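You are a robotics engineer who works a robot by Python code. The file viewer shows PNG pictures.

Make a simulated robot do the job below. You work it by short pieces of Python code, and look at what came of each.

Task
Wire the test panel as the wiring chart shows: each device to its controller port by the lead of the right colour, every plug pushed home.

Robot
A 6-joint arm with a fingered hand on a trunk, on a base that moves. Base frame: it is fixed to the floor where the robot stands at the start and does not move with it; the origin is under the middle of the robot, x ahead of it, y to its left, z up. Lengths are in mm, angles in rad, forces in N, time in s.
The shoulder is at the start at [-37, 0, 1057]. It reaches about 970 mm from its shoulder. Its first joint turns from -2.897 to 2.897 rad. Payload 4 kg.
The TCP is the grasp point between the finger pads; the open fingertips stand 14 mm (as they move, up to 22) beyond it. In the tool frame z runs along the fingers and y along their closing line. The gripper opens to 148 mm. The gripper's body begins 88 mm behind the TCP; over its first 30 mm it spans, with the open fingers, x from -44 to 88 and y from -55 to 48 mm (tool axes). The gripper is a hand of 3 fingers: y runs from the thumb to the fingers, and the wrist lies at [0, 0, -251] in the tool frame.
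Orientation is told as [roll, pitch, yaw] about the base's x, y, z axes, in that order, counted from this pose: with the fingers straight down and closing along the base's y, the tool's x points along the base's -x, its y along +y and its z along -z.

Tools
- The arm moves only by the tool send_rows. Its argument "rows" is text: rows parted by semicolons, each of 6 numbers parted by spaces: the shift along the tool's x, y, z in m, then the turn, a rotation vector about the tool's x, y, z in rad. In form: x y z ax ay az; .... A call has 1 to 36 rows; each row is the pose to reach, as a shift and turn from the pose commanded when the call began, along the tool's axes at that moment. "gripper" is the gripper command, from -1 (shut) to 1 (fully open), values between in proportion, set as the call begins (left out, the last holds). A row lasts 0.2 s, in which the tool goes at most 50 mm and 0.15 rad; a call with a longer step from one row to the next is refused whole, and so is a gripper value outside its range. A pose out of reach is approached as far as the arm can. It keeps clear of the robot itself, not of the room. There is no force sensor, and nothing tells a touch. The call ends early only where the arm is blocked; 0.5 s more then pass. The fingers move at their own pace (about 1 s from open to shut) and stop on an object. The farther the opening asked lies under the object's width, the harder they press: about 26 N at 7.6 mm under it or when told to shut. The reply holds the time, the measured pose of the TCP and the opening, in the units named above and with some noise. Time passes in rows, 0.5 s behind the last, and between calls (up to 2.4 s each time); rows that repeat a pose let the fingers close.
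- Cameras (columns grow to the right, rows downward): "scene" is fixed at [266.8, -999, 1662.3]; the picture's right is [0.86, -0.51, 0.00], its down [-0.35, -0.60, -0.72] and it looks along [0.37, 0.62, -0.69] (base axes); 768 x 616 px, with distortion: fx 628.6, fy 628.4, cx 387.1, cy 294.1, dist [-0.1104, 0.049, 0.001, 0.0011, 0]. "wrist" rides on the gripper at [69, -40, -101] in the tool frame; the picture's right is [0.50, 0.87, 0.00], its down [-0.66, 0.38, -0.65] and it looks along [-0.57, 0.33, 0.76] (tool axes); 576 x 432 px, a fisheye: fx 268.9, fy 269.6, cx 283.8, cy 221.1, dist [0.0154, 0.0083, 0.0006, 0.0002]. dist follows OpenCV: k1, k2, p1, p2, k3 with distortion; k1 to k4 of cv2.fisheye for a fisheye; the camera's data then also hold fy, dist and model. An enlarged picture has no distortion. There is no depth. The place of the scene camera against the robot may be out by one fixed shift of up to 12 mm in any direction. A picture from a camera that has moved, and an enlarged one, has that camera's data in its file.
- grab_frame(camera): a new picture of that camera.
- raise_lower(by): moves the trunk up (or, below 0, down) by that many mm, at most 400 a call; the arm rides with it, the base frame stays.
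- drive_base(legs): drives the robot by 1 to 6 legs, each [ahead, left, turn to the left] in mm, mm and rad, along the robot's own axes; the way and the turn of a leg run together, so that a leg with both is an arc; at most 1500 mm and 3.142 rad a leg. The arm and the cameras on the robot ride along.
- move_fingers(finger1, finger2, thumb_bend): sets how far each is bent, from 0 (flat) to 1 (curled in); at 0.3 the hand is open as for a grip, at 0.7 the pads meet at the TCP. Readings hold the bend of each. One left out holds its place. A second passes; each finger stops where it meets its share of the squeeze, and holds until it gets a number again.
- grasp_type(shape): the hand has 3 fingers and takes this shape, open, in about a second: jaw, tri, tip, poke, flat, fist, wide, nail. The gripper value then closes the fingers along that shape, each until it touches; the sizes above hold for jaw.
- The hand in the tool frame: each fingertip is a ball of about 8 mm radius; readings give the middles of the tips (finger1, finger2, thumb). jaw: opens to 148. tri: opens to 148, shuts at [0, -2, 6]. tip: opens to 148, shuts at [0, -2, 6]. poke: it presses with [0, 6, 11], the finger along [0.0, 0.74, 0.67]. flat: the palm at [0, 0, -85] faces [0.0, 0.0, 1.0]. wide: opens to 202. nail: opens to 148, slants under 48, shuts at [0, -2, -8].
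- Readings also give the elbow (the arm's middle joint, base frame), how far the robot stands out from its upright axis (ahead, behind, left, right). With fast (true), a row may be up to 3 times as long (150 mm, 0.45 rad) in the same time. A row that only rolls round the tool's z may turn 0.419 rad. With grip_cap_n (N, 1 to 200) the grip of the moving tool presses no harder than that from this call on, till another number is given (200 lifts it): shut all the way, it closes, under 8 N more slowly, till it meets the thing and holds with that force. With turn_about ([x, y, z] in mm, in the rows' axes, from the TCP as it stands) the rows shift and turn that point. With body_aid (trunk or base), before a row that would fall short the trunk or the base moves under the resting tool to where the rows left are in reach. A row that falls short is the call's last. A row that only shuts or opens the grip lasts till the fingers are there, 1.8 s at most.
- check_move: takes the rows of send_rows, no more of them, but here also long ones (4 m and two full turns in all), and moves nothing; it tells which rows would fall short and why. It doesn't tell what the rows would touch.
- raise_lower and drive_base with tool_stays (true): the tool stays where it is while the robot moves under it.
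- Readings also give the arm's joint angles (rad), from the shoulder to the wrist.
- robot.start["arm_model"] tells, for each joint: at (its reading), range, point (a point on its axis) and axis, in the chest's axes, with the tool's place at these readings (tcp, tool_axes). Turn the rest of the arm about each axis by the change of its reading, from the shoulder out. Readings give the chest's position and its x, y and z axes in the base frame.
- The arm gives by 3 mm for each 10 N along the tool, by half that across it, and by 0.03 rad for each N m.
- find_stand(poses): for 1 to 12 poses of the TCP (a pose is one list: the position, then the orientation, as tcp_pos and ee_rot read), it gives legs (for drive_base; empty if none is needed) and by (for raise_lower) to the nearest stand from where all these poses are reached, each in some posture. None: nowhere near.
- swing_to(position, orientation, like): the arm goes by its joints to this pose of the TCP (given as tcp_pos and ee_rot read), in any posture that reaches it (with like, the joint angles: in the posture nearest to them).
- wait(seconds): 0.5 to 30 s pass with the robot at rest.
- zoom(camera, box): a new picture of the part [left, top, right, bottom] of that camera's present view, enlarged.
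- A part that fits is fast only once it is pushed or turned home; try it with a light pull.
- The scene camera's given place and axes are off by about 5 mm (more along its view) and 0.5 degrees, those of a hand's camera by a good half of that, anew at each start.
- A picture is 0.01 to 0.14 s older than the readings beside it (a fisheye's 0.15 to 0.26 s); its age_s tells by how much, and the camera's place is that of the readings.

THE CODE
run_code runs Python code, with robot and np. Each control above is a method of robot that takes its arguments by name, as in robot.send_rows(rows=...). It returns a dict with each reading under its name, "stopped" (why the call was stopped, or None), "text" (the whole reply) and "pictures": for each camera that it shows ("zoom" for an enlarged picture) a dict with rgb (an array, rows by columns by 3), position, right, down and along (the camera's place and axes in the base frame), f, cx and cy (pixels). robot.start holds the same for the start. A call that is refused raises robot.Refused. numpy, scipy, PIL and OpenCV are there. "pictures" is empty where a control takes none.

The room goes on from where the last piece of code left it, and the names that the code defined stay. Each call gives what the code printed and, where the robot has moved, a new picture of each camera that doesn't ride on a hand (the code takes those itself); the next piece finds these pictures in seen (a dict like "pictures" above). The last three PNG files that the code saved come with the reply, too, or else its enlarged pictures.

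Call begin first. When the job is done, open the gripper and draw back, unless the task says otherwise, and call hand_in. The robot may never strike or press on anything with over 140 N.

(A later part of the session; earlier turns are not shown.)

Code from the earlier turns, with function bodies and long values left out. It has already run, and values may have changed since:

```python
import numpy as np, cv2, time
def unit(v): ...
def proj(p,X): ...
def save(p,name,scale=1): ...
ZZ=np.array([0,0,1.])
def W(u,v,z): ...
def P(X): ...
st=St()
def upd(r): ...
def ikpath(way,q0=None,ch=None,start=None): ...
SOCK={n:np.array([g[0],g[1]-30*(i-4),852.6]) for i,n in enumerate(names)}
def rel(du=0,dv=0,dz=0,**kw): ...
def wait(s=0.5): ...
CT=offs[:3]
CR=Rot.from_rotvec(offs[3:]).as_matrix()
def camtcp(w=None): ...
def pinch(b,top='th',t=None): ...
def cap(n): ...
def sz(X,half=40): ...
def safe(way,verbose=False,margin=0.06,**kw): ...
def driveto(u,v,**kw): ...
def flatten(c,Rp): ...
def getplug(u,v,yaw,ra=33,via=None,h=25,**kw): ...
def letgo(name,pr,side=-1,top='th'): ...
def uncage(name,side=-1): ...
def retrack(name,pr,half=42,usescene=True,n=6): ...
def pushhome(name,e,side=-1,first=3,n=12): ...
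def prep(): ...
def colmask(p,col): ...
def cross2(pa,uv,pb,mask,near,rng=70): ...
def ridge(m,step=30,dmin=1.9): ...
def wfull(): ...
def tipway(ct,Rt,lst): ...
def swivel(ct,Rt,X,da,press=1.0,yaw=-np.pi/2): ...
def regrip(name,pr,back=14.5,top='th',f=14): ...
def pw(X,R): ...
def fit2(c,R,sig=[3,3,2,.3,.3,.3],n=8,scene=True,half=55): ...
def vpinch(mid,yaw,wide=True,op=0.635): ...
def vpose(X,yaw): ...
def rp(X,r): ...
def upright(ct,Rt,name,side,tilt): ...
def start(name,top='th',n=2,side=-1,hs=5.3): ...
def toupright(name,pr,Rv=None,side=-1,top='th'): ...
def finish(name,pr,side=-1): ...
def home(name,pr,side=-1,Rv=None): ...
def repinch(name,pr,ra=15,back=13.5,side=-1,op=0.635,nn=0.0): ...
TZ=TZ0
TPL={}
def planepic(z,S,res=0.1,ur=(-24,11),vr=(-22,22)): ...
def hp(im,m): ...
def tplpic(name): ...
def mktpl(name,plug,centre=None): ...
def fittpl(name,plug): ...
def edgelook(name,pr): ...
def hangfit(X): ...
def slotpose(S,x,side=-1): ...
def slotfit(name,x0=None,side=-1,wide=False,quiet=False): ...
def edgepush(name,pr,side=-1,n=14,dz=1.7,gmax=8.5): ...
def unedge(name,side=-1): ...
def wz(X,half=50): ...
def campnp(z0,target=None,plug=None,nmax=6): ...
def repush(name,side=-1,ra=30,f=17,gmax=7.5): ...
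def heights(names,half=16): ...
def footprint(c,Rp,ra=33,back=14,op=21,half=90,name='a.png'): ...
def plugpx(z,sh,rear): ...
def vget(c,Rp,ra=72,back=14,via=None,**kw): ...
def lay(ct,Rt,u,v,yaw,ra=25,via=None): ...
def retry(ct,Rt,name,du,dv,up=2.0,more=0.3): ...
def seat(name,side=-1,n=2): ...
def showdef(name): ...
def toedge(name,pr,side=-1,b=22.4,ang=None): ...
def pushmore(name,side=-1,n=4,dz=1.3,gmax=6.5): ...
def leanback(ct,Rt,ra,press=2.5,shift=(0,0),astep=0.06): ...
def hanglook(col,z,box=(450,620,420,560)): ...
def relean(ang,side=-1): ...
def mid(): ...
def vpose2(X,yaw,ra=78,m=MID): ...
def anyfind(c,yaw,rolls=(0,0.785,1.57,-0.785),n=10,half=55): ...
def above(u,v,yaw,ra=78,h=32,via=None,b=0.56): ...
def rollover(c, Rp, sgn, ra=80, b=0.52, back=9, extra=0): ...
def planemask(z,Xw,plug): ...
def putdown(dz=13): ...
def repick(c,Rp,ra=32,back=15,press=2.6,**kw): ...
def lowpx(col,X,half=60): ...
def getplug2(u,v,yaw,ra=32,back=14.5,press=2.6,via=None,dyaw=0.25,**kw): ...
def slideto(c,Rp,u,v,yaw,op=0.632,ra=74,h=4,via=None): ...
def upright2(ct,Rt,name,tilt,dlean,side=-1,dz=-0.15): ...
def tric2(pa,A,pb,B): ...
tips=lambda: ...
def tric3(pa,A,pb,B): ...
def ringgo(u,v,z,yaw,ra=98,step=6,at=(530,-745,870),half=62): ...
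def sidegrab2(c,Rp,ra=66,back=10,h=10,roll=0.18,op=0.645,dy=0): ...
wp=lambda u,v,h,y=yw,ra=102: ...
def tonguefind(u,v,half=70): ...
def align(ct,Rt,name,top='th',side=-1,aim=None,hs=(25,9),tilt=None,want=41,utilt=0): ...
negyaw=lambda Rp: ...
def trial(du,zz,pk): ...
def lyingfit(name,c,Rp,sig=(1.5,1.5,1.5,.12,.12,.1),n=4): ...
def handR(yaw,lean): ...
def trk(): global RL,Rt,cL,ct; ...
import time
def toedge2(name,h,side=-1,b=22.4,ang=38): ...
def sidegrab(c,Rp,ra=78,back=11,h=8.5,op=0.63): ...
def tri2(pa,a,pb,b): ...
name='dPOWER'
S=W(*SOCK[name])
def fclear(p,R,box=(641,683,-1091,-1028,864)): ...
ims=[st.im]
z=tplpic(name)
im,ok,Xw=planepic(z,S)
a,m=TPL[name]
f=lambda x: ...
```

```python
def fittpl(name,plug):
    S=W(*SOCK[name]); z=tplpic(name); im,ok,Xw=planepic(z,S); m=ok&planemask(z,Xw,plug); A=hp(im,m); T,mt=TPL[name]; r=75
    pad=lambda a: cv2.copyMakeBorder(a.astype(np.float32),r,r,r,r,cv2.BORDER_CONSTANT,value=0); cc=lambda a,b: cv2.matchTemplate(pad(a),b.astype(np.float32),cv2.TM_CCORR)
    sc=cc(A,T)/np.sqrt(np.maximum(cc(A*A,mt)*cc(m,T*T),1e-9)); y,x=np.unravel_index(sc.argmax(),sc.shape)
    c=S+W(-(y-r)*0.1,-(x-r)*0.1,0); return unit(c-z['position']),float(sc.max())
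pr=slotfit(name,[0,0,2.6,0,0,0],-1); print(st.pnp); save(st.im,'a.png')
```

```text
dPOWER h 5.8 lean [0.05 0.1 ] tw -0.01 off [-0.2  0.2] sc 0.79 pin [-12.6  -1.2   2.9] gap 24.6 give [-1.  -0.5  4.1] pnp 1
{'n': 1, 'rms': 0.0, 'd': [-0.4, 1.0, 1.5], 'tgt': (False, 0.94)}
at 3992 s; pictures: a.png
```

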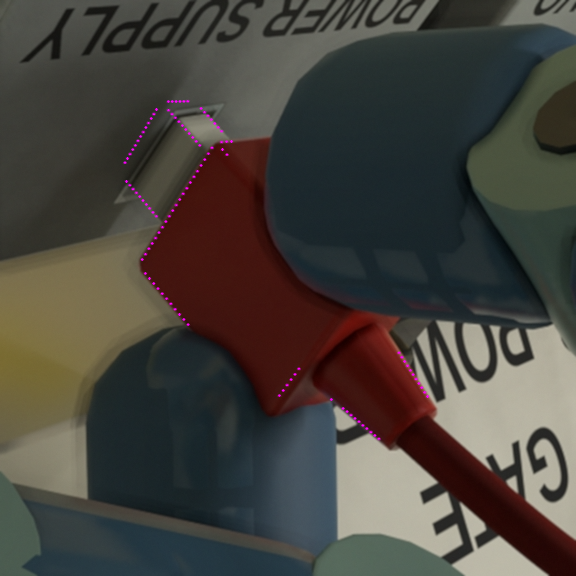

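```python
ims=[]
for i in range(6):
    l=st.lean; rel(np.clip(l[0]*10,-0.6,0.6),np.clip(l[1]*10,-0.8,0.8),-0.9,step=2); wait(0.5); pr=slotfit(name,st.x*[.5,.5,1,1,1,1],-1); ims.append(st.im)
    if st.h<4.7 or st.pin[0]>-9.5 or abs(st.pin[2])>4.9 or st.give[2]>6 or st.pnp['n']==0: break
save(np.hstack(ims[-2:]),'a.png'); print(np.round(fclear(*st.ptool,box=(643,686,-1089,-1030,861)),1))
```

```text
dPOWER h 5.6 lean [0.03 0.04] tw -0.03 off [0.1 0. ] sc 0.76 pin [-12.1  -1.    2.7] gap 24.6 give [-0.5 -0.1  4.9] pnp 1
dPOWER h 4.1 lean [-0.03 -0.1 ] tw 0.03 off [-0.1 -0. ] sc 0.75 pin [-12.4  -1.6   3.7] gap 25.5 give [-0.8  0.5  4.7] pnp 1
[ 5.8  6.8 11.8 24.5 36.3]
at 3994 s; pictures: scene, a.png
```

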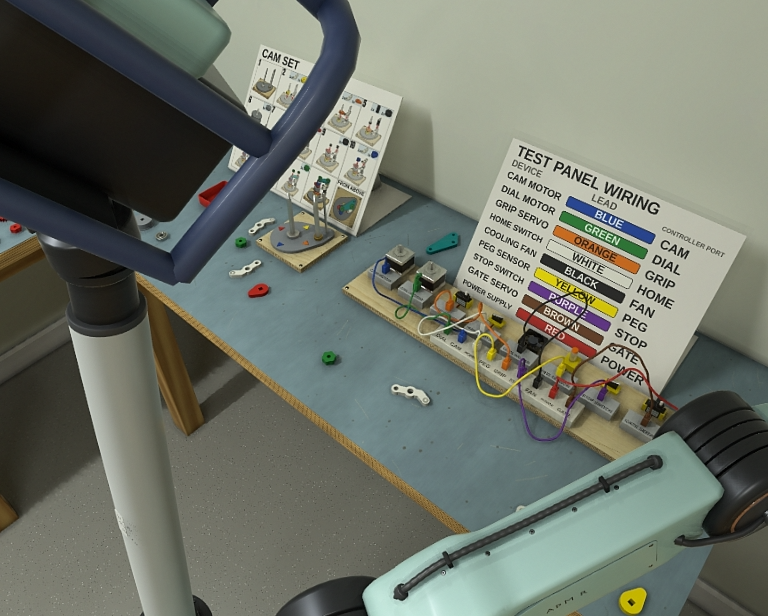

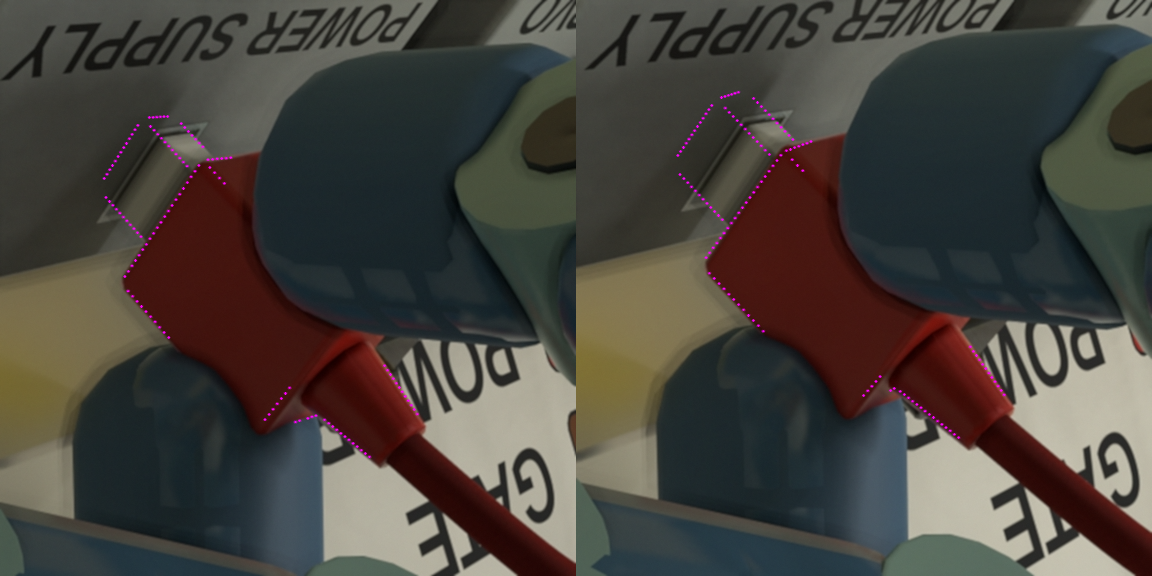

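```python
ims=[]
for i in range(2):
    rel(0,0,-0.8,step=2); wait(0.5); pr=slotfit(name,st.x*[.3,.3,1,1,1,1],-1); ims.append(st.im)
    if st.h<3.9 or st.pin[0]>-9.5 or abs(st.pin[2])>4.9 or st.give[2]>6.2 or st.pnp['n']==0: break
save(np.hstack(ims[-2:]),'a.png'); print(np.round(fclear(*st.ptool,box=(643,686,-1089,-1030,861)),1))
```

```text
dPOWER h 4.6 lean [-0.01 -0.02] tw -0.02 off [-0.1  0. ] sc 0.78 pin [-11.9  -0.2   2.1] gap 25.2 give [-0.1  0.6  4.8] pnp 1
dPOWER h 4.5 lean [-0.01 -0.02] tw -0.02 off [-0.  0.] sc 0.79 pin [-11.9  -0.2   2.3] gap 25.2 give [-0.1  0.6  5.6] pnp 1
[ 4.8  5.9 11.1 23.9 35.6]
at 3996 s; pictures: scene, a.png
```

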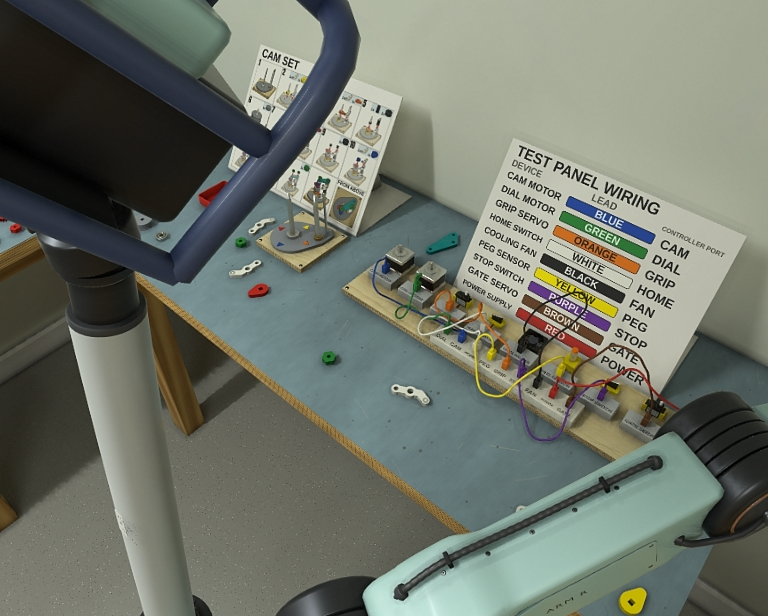

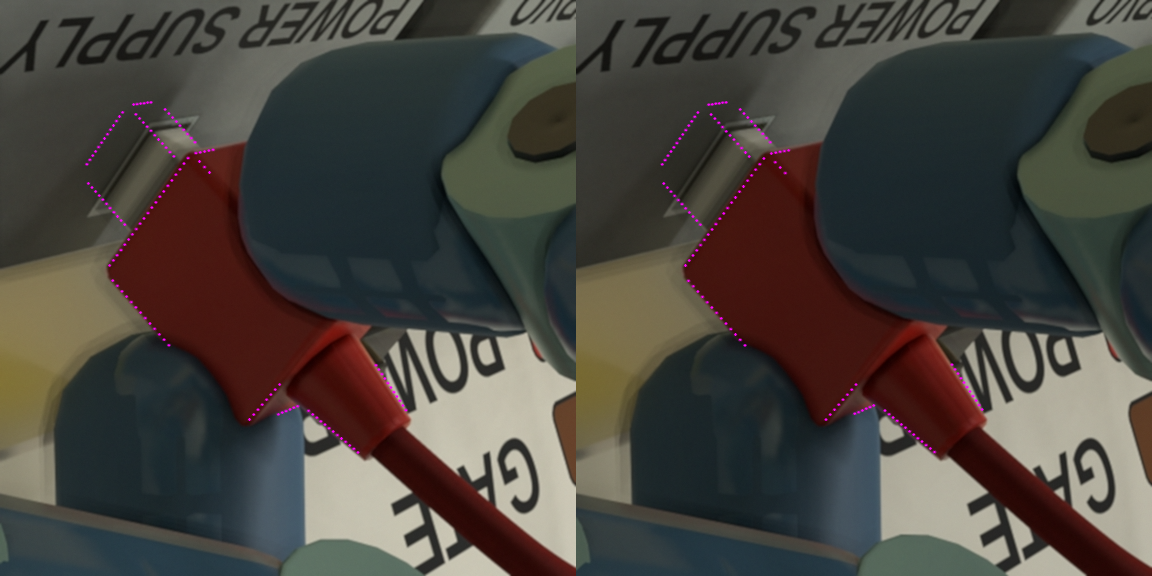

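```python
rel(0,0,3.3,step=2); wait(0.5); pr=slotfit(name,st.x*[.5,.5,1,1,1,1],-1); ims=[st.im]
cap(10); pinch(0.655); wait(0.5); pr=slotfit(name,None,-1,wide=True); ims.append(st.im); save(np.hstack(ims),'a.png')
```

```text
dPOWER h 4.0 lean [-0.04 -0.08] tw -0.02 off [-0.1  0.1] sc 0.79 pin [-12.2  -2.5   4.1] gap 25.1 give [-0.5  0.2  3.2] pnp 1
dPOWER h 4.6 lean [-0.01 -0.03] tw -0.04 off [-0. -0.] sc 0.79 pin [-12.1   0.5  -1.7] gap 31.1 give [0.3 1.6 0.9] pnp 1
at 3999 s; pictures: scene, a.png
```

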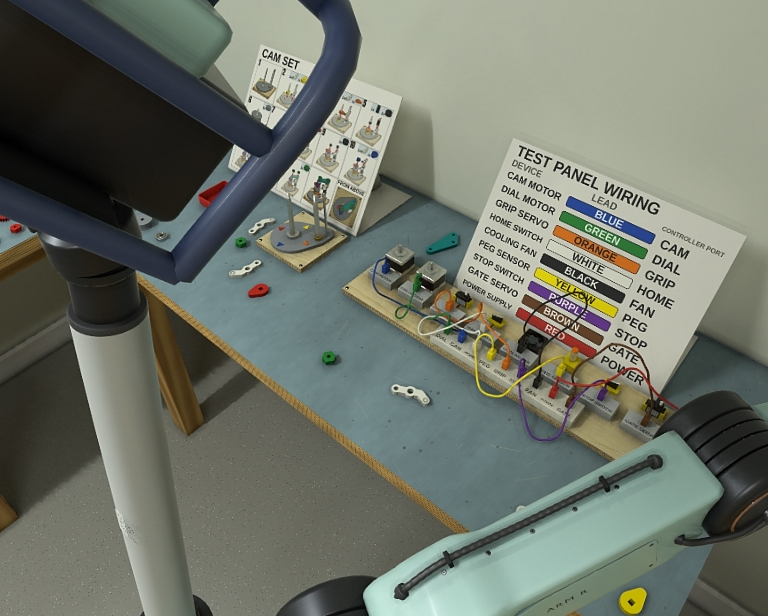

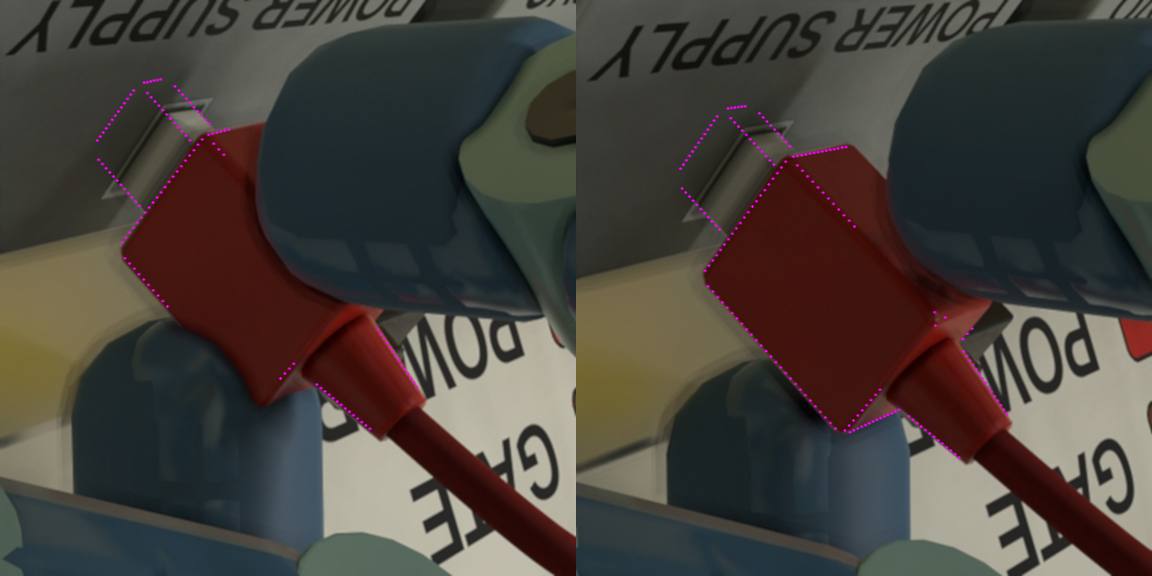

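```python
pr=toedge2(name,4.5)
if abs(st.pin[2])<3.6 and st.pin[0]<-20 and st.h<7: pr=edgepush(name,pr,gmax=9)
```

```text
dPOWER h 4.1 lean [-0.02 -0.06] tw -0.06 off [ 0.2 -0.1] sc 0.8 pin [-25.2  -1.5   0.4] gap 31.1 give [-0.9  0.3  1.9] pnp 1
   want [ 1.9  2.4 -1.2]
dPOWER h 4.1 lean [-0.01  0.  ] tw -0.04 off [0.1 0.1] sc 0.81 pin [-23.1  -0.7  -1.5] gap 19.5 give [0.1 1.7 1.2] pnp 1
dPOWER h 3.7 lean [-0.02  0.02] tw -0.04 off [ 0.2 -0. ] sc 0.8 pin [-23.8  -1.4  -1.2] gap 18.0 give [-0.2  1.3  2.2] pnp 1
dPOWER h 4.0 lean [-0.01  0.03] tw -0.05 off [ 0.3 -0.3] sc 0.79 pin [-24.   -2.   -0.3] gap 18.0 give [-0.6 -0.4  4.3] pnp 1
dPOWER h 3.9 lean [0.01 0.02] tw -0.04 off [0.1 0. ] sc 0.8 pin [-22.4  -0.8  -1.8] gap 19.8 give [-0.6  0.4  4.2] pnp 1
dPOWER h 3.3 lean [-0.01 -0.02] tw -0.04 off [ 0.1 -0.1] sc 0.81 pin [-22.4  -0.8  -1.9] gap 17.9 give [-0.   0.4  4.6] pnp 1
dPOWER h 1.0 lean [0.   0.01] tw -0.05 off [ 0.1 -0.2] sc 0.79 pin [-23.2  -1.4  -1.1] gap 17.9 give [-0.9 -0.9  4.8] pnp 1
dPOWER h -1.0 lean [-0.09 -0.1 ] tw -0.05 off [-0.1  0. ] sc 0.79 pin [-22.7  -2.1  -0.4] gap 17.9 give [0.3 1.2 4. ] pnp 1
dPOWER h -0.6 lean [-0.05 -0.09] tw -0.04 off [-0.3 -0.4] sc 0.8 pin [-22.9  -1.7  -0.6] gap 18.8 give [-0.5  0.   5.7] pnp 1
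at 4014 s; pictures: scene, b.png, a.png
```

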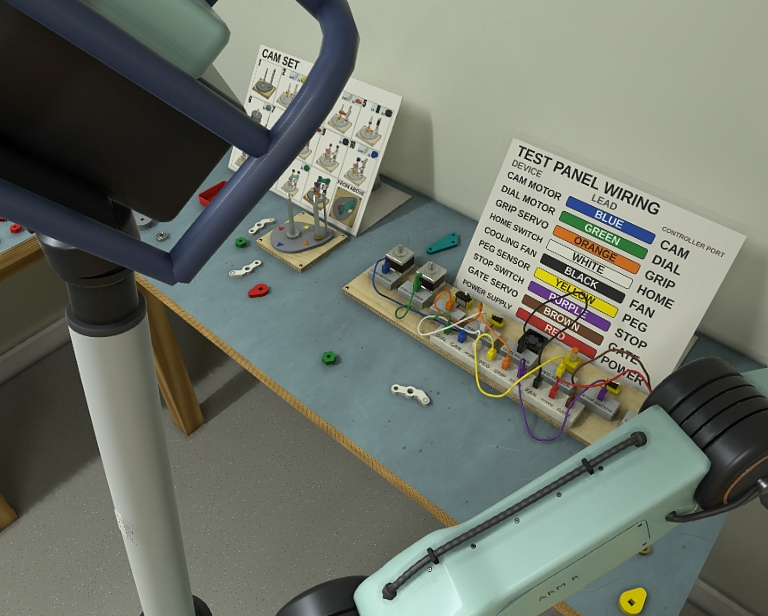

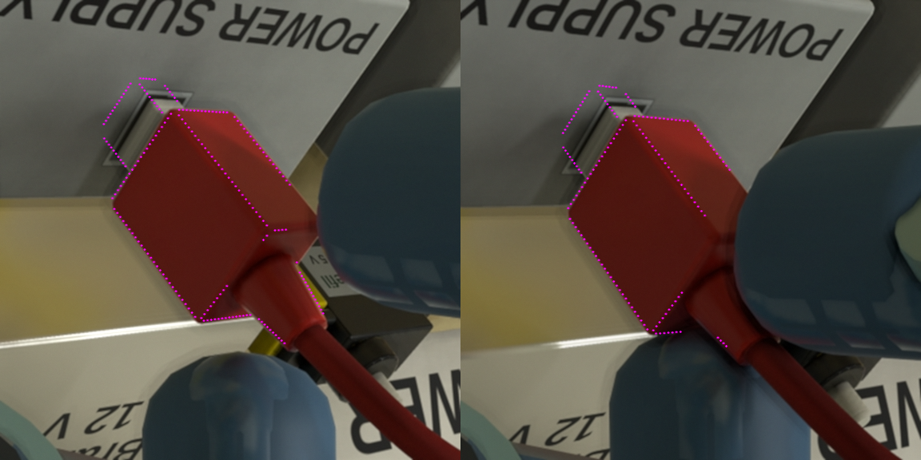

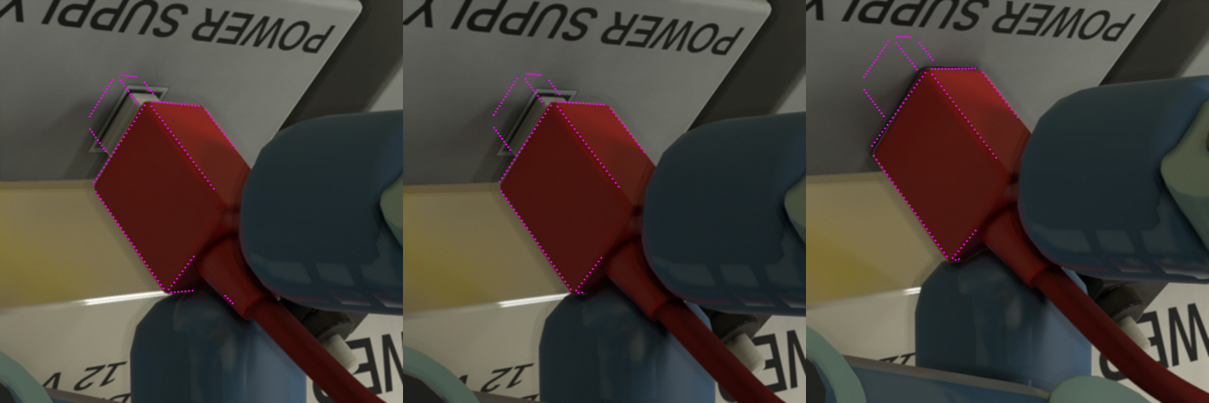

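```python
rel(0,0.5,-1.6,step=2); wait(0.5); g=P(camtcp()[0]-st.cmd[0])[2]; print('last give',round(g,1))
rel(0,0,max(0,g-1.0),step=3); cap(20); pinch(0.67); rel(-1,-4,7,step=4); pinch(0.64); rel(0,-4,4,step=4); pinch(0.61); wait(0.5)
pr=slotfit(name,[0,0,7.6,0,0,0],-1); save(st.im,'b.png',0.8); st.tpl=None
rel(0,-12,10,step=8); rel(0,-25,25,step=12); rel(-20,-25,70,step=25,free=True)
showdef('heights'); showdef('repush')
```

```text
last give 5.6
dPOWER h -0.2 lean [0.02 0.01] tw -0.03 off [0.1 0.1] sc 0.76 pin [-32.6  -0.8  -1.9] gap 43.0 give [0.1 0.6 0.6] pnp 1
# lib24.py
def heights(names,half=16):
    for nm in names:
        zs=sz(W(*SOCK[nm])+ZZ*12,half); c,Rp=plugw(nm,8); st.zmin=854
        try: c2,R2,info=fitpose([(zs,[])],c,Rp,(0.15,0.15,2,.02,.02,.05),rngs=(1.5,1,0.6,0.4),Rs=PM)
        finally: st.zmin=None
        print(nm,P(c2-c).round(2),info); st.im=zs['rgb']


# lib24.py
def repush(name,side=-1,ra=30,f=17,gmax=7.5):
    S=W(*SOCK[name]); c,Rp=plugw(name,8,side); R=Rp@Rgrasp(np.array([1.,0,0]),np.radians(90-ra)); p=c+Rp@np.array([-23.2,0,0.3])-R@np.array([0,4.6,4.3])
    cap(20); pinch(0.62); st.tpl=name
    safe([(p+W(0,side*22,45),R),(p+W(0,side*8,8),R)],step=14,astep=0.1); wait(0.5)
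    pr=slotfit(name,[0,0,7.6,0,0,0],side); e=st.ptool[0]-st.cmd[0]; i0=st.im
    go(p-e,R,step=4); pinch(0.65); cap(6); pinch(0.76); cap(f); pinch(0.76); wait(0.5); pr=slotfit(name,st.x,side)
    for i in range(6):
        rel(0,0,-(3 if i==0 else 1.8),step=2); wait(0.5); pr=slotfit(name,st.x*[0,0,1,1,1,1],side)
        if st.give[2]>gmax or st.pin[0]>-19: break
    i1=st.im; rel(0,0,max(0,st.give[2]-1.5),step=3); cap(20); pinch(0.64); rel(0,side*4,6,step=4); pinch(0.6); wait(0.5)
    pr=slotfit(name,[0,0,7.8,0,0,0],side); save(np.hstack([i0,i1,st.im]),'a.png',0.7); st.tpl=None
at 4025 s; pictures: scene, b.png
```

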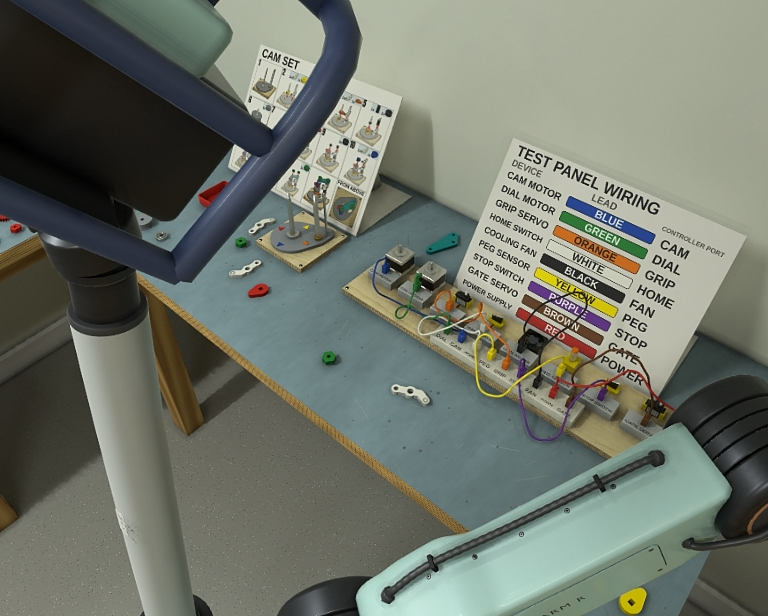

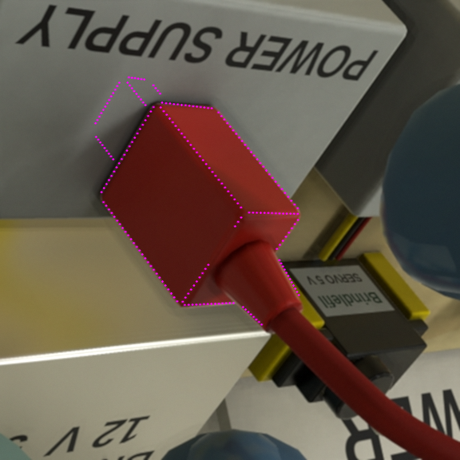

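```python
cap(20); pinch(0.56)
p,R=vpose2(W(480,-1120,TZ+8),-1.6,78)
safe([(p+ZZ*240,R)],free=True); 
p,R=vpose2(W(400,-950,TZ+8),-2.0,78)
safe([(p+ZZ*260,R)],free=True); wait(0.5)
driveto(-60,-880); driveto(-120,-560)
ALL=['DIAL','CAM','HOME','PEG','GRIP','STOP','FAN','POWER','GATE','dCAM','dDIAL','dGRIP','dHOME','dFAN','dPEG','dSTOP','dGATE','dPOWER']
z=sz(W(590,-760,TZ+30),170); save(z['rgb'],'a.png',1.4)
```

```text
base [ -63.4  -881.74   -0.  ] tcp [ 262. -932. 1095.] [397.0, 307.0, 356.0, 260.0]
base [-119.43 -561.81    0.01] tcp [ 204. -608. 1097.] [397.0, 307.0, 356.0, 260.0]
at 4036 s; pictures: scene, a.png
```

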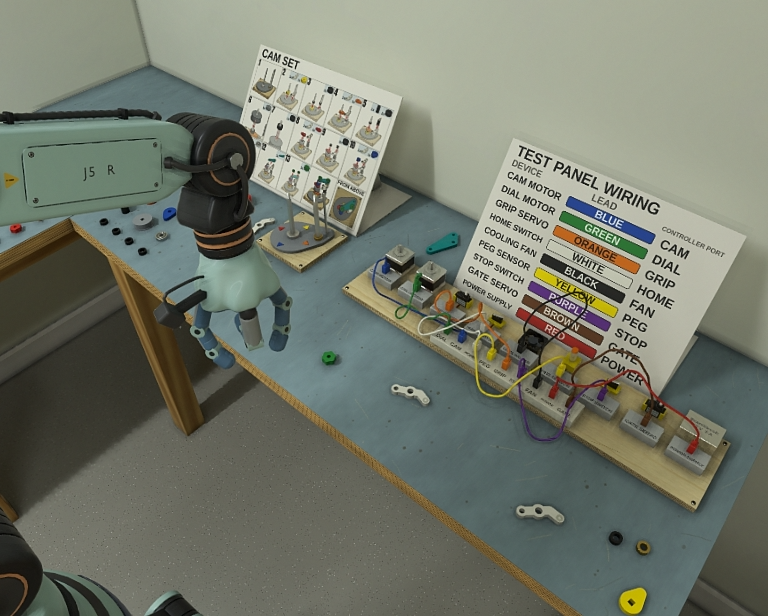

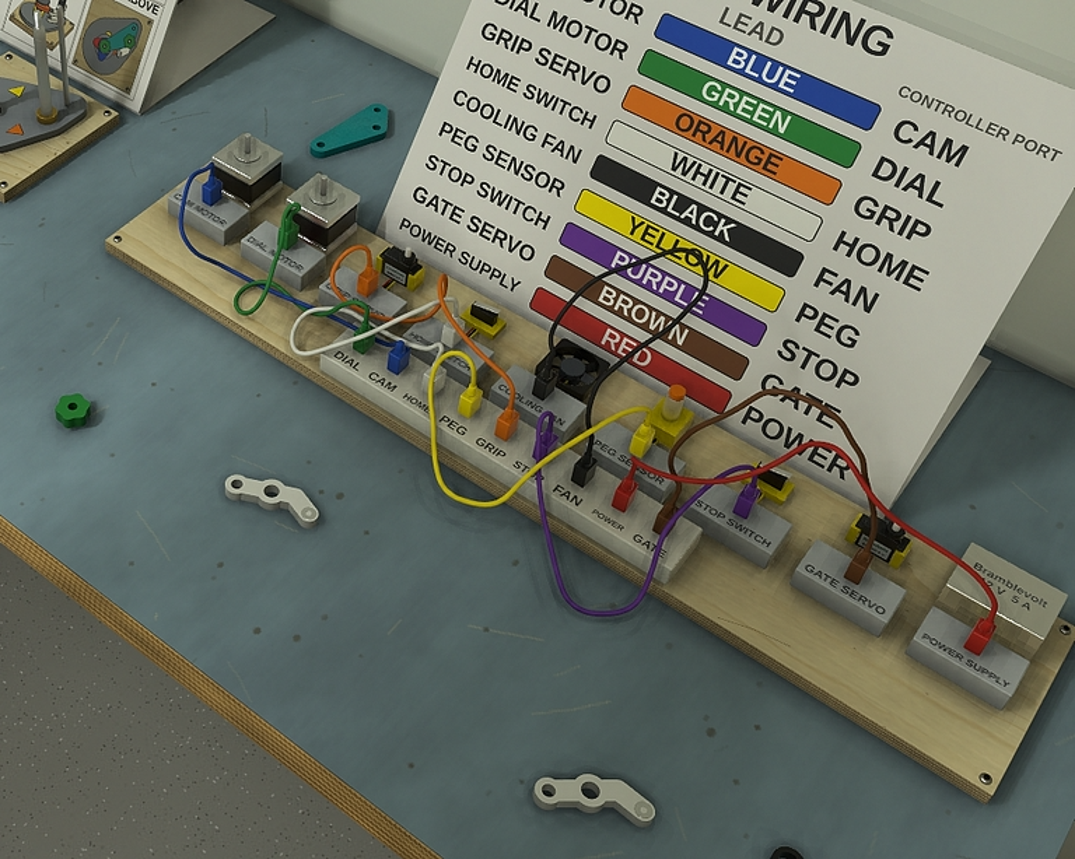

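```python
tiles=[]
for nm in ALL:
    heights([nm]); t=cv2.resize(st.im,(384,307),interpolation=cv2.INTER_AREA); t=np.clip(t.astype(float)*1.35,0,255).astype(np.uint8).copy(); cv2.putText(t,nm,(5,22),0,0.8,(255,0,255),2); tiles.append(t)
save(np.vstack([np.hstack(tiles[i:i+3]) for i in (0,3,6)]),'a.png'); save(np.vstack([np.hstack(tiles[i:i+3]) for i in (9,12,15)]),'b.png')
```

```text
DIAL [ 0.06 -0.09 -0.83] {'n': 79, 'good': 0.8}
CAM [ 0.1  -0.16 -0.39] {'n': 78, 'good': 0.99}
HOME [ 0.04 -0.1   0.37] {'n': 80, 'good': 1.0}
PEG [ 0.13 -0.26 -0.57] {'n': 73, 'good': 0.99}
GRIP [ 0.06 -0.13 -0.7 ] {'n': 74, 'good': 1.0}
STOP [ 0.08 -0.2  -0.29] {'n': 76, 'good': 0.89}
FAN [ 0.08 -0.22 -0.39] {'n': 75, 'good': 0.81}
POWER [ 0.05 -0.19 -0.36] {'n': 76, 'good': 0.99}
GATE [ 0.05 -0.18 -0.62] {'n': 76, 'good': 0.83}
dCAM [ 0.08 -0.1   0.27] {'n': 83, 'good': 1.0}
dDIAL [ 0.16 -0.22  0.38] {'n': 83, 'good': 0.96}
dGRIP [ 0.06 -0.11  0.17] {'n': 81, 'good': 0.93}
dHOME [-0.05  0.08  0.12] {'n': 79, 'good': 0.86}
dFAN [ 0.07 -0.17  0.26] {'n': 77, 'good': 0.92}
dPEG [ 0.06 -0.21 -0.81] {'n': 76, 'good': 1.0}
dSTOP [ 0.03 -0.17  0.16] {'n': 78, 'good': 0.96}
dGATE [-0.01  0.15 -0.  ] {'n': 78, 'good': 0.91}
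dPOWER [-0.01 -0.23 -0.57] {'n': 76, 'good': 0.88}
at 4036 s; pictures: a.png, b.png
```

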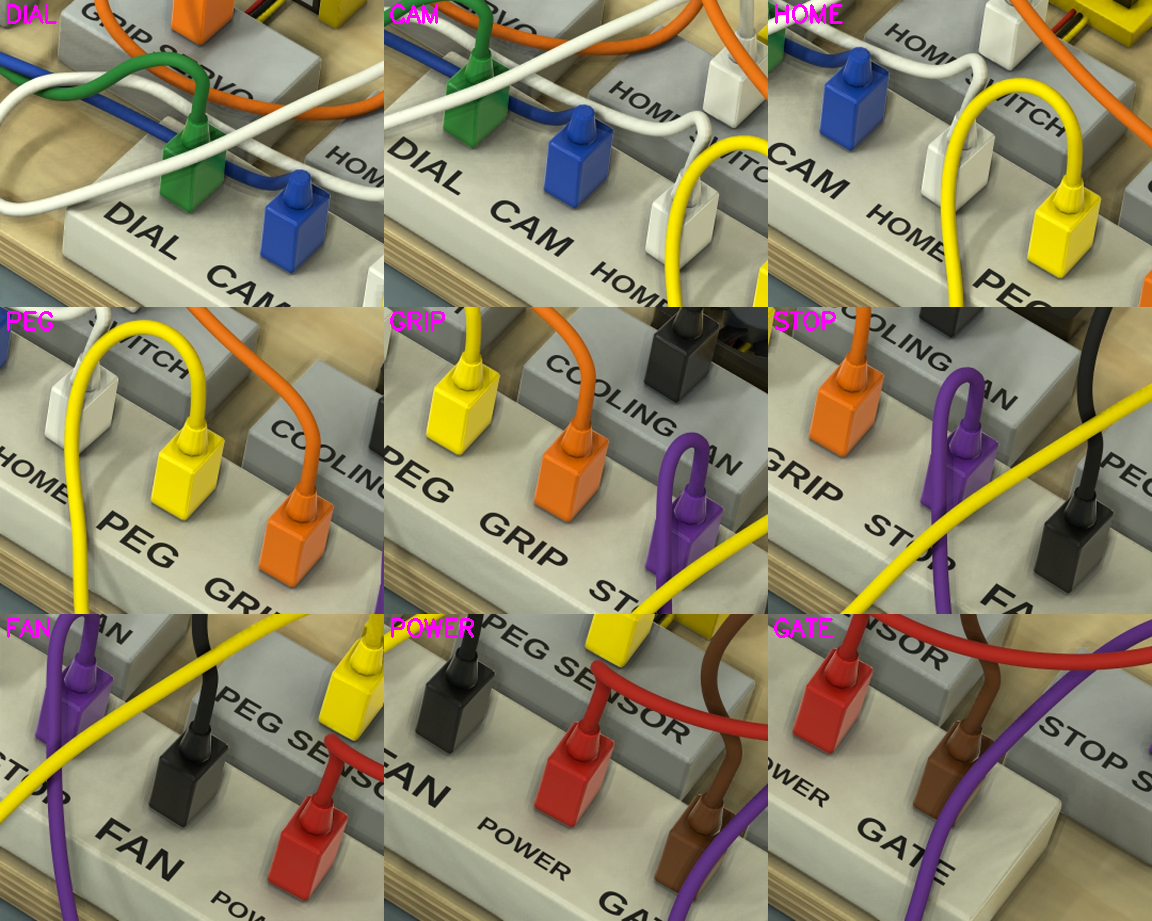

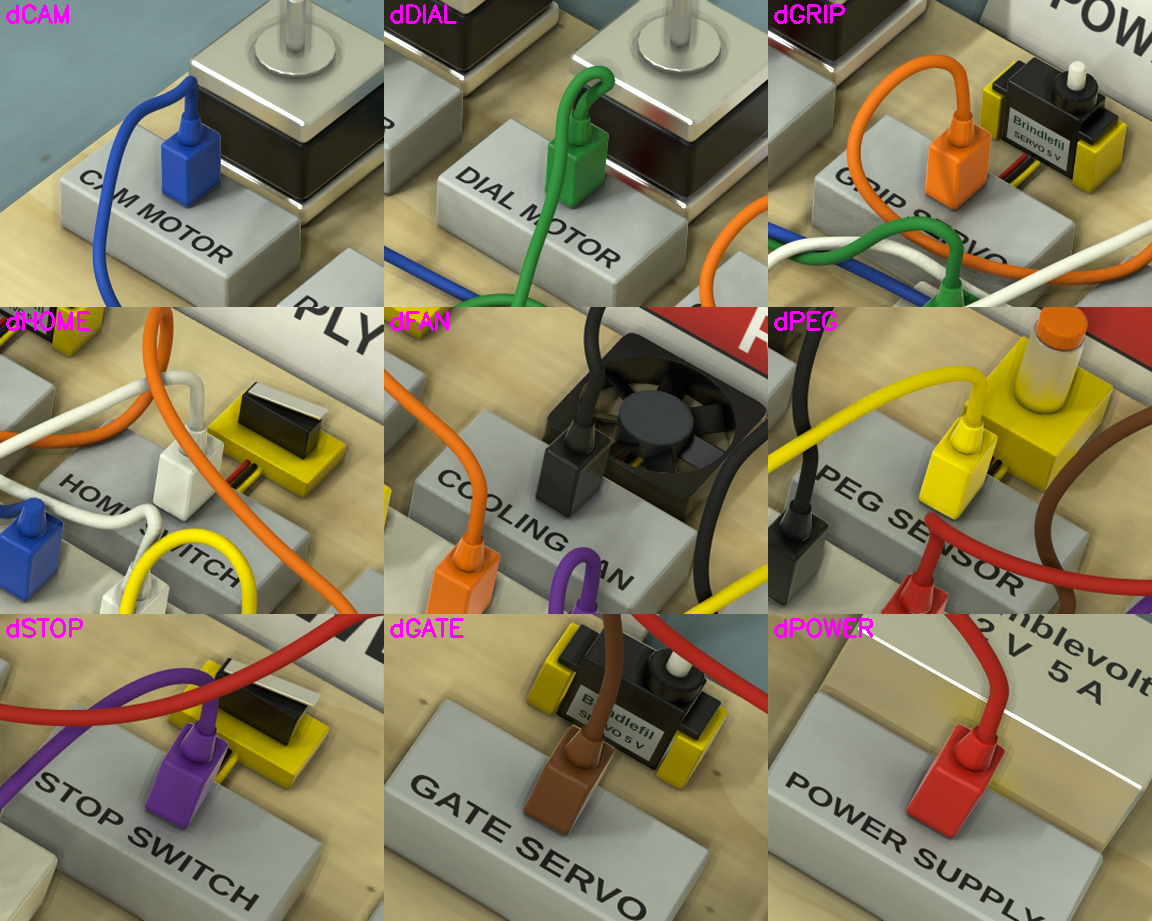

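```python
print(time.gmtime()[3:5]); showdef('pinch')
upd(robot.move_fingers(finger1=0.3,finger2=0.3,thumb_bend=0.3)); print(st.r['fingertips'])
def lookR(el=20):
    e=np.radians(el); a=W(np.cos(e),0,-np.sin(e)); d=W(np.sin(e),0,np.cos(e)); return np.array([np.cross(d,a),d,a]).T@CR.T
RL=lookR(); print(P(RL[:,2]).round(2), P(RL@CT).round(), [P(RL@np.array(t)).round() for t in st.r['fingertips']])
driveto(-170,-580)
print(ikpath([(W(330,-600,1000),RL),(W(410,-600,890),RL),(W(410,-480,890),RL),(W(410,-720,890),RL)],start=st.cmd).round(2)[::3])
```

```text
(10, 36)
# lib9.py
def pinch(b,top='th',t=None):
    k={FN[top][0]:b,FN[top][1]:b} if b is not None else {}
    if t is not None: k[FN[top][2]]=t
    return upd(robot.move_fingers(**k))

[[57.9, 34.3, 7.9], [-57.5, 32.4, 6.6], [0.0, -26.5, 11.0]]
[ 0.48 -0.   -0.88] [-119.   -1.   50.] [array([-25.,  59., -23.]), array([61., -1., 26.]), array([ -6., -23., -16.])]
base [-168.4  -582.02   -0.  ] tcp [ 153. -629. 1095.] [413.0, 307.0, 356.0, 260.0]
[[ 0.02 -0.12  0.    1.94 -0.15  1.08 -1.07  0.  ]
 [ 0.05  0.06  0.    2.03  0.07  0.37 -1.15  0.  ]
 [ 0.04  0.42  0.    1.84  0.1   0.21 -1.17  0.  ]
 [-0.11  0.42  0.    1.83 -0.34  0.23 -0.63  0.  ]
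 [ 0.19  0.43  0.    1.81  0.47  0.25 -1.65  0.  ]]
at 4040 s; pictures: scene
```

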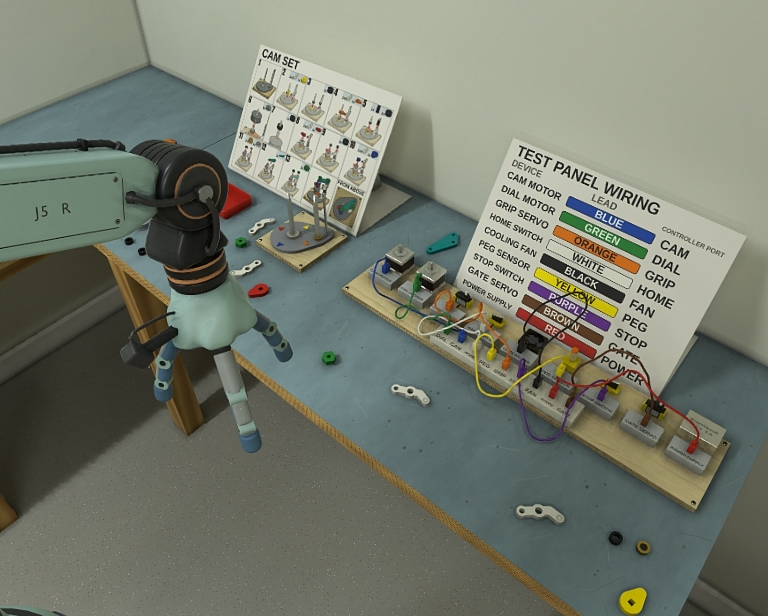

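```python
wait(0.5); print(st.r['fingertips'])
safe([(W(330,-600,1000),RL),(W(405,-600,895),RL)],step=25,astep=0.08); wait(0.5)
w=wfull(); save(w['rgb'],'a.png',1.8)
def feet(names,half=17):
    T=[]
    for nm in names:
        z=wz(W(*SOCK[nm])+ZZ*9,half); im=np.ascontiguousarray(z['rgb'][::-1,::-1]); im=cv2.resize(im,(400,400),interpolation=cv2.INTER_AREA); im=np.clip(im*1.2,0,255).astype(np.uint8); cv2.putText(im,nm,(5,22),0,0.8,(255,0,255),2); T.append(im)
    return T
T=feet(['dGRIP','DIAL','CAM']); save(np.hstack(T),'b.png')
```

```text
[[71.2, 41.2, 6.8], [-71.2, 40.9, 5.9], [0.1, -81.9, 6.0]]
at 4044 s; pictures: scene, a.png, b.png
```

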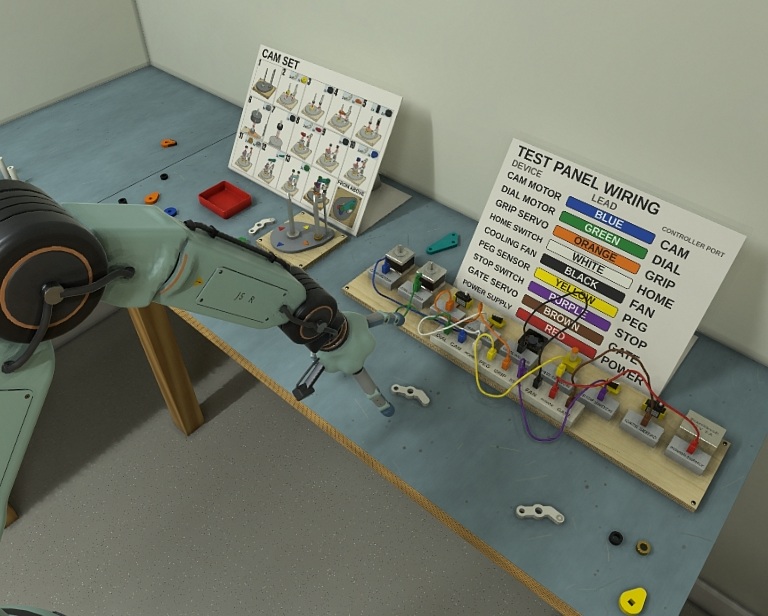

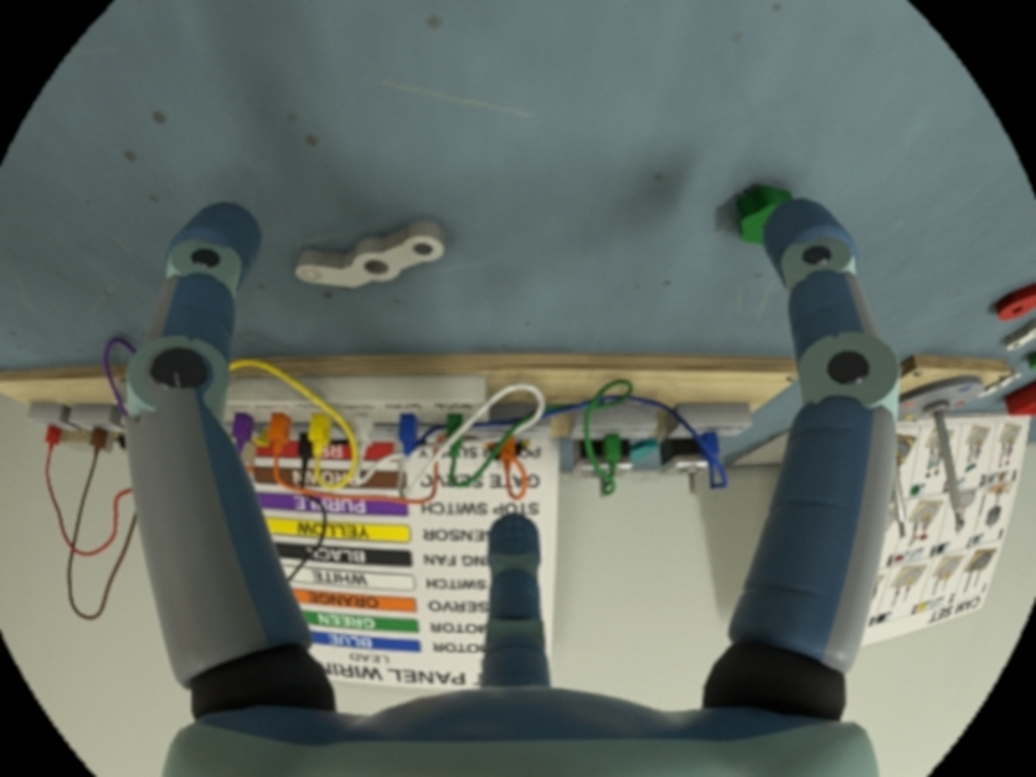

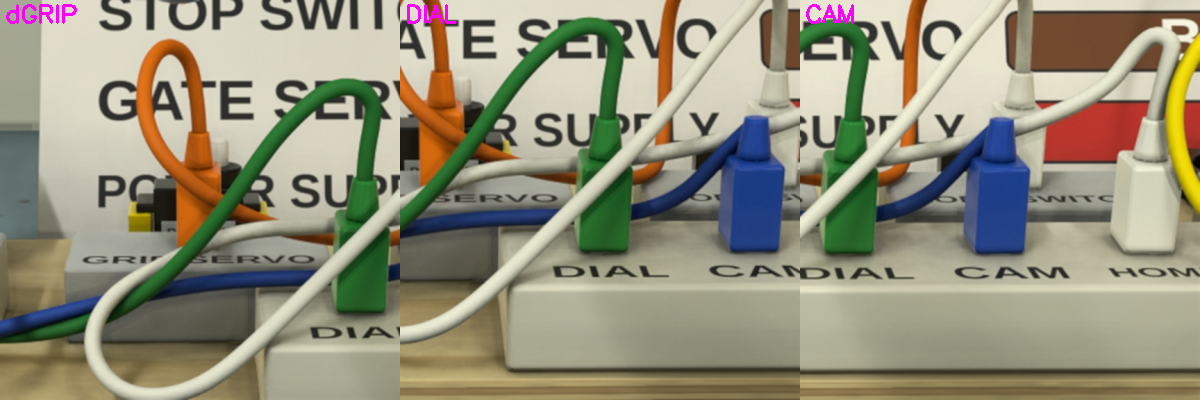

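```python
def feet(names,half=17,crop=110):
    T=[]
    for nm in names:
        X=W(*SOCK[nm])+ZZ*9; z=wz(X,half); uv=proj(z,X).astype(int); a=np.pad(z['rgb'],((200,200),(200,200),(0,0)))[uv[1]+200-crop:uv[1]+200+crop,uv[0]+200-crop:uv[0]+200+crop]
        im=cv2.resize(np.ascontiguousarray(a[::-1,::-1]),(400,400),interpolation=cv2.INTER_CUBIC); im=np.clip(im*1.2,0,255).astype(np.uint8); cv2.putText(im,nm,(5,22),0,0.8,(255,0,255),2); T.append(im)
    return T
F={}
def station(v,names,z=900,u=405):
    safe([(W(u,v,z),RL)],step=20); wait(0.6)
    for nm,im in zip(names,feet(names,crop=150)): F[nm]=im
station(-600,['dGRIP'],z=908); station(-490,['dCAM','dDIAL'],z=908); station(-640,['DIAL','CAM'],z=908); station(-700,['HOME','dHOME','PEG','GRIP'])
K=['dCAM','dDIAL','dGRIP','DIAL','CAM','HOME','dHOME','PEG','GRIP']
save(np.vstack([np.hstack([F[k] for k in K[i:i+3]]) for i in (0,3,6)]),'a.png')
```

```text
at 4052 s; pictures: scene, a.png
```

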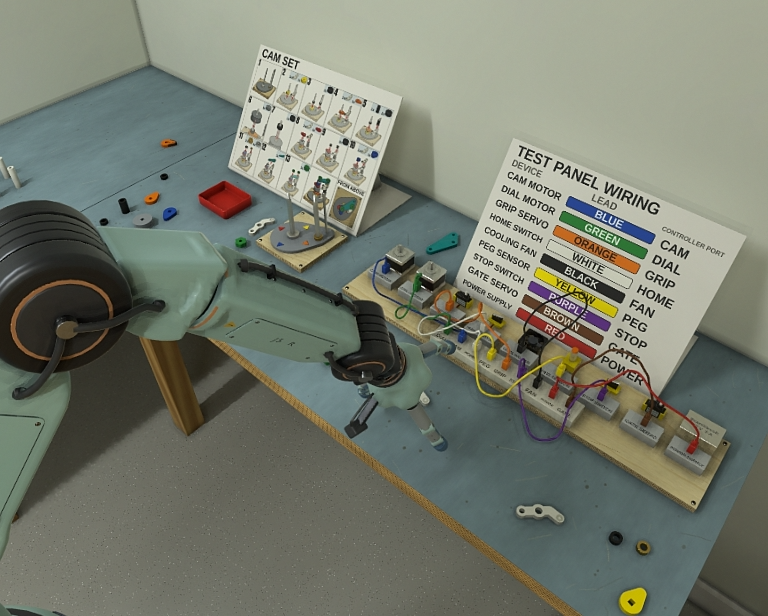

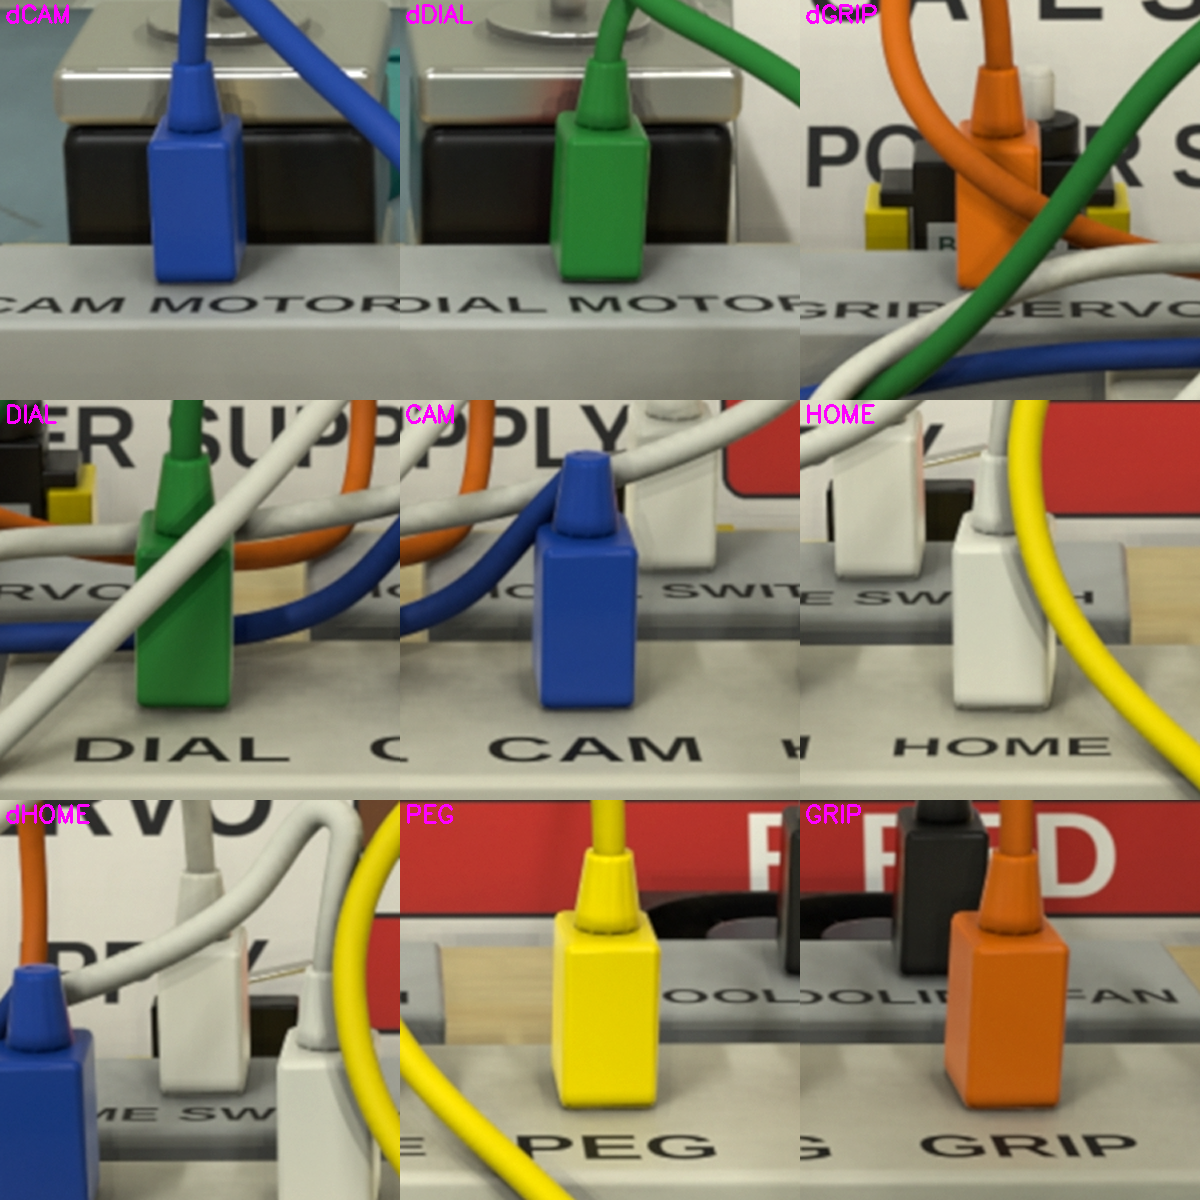

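```python
safe([(W(385,-700,935),RL)],step=20); driveto(-170,-800)
RL=lookR()
station(-770,['dFAN','STOP'],u=395); station(-830,['FAN','POWER','dPEG'],u=395); station(-905,['GATE','dSTOP'],u=395); station(-1000,['dGATE','dPOWER'],u=395,z=905)
K=['dFAN','STOP','FAN','POWER','GATE','dPEG','dSTOP','dGATE','dPOWER']
save(np.vstack([np.hstack([F[k] for k in K[i:i+3]]) for i in (0,3,6)]),'a.png')
```

```text
base [-169.95 -798.9     0.  ] tcp [ 383. -918.  936.] [640.0, 307.0, 355.0, 260.0]
at 4065 s; pictures: scene, a.png
```

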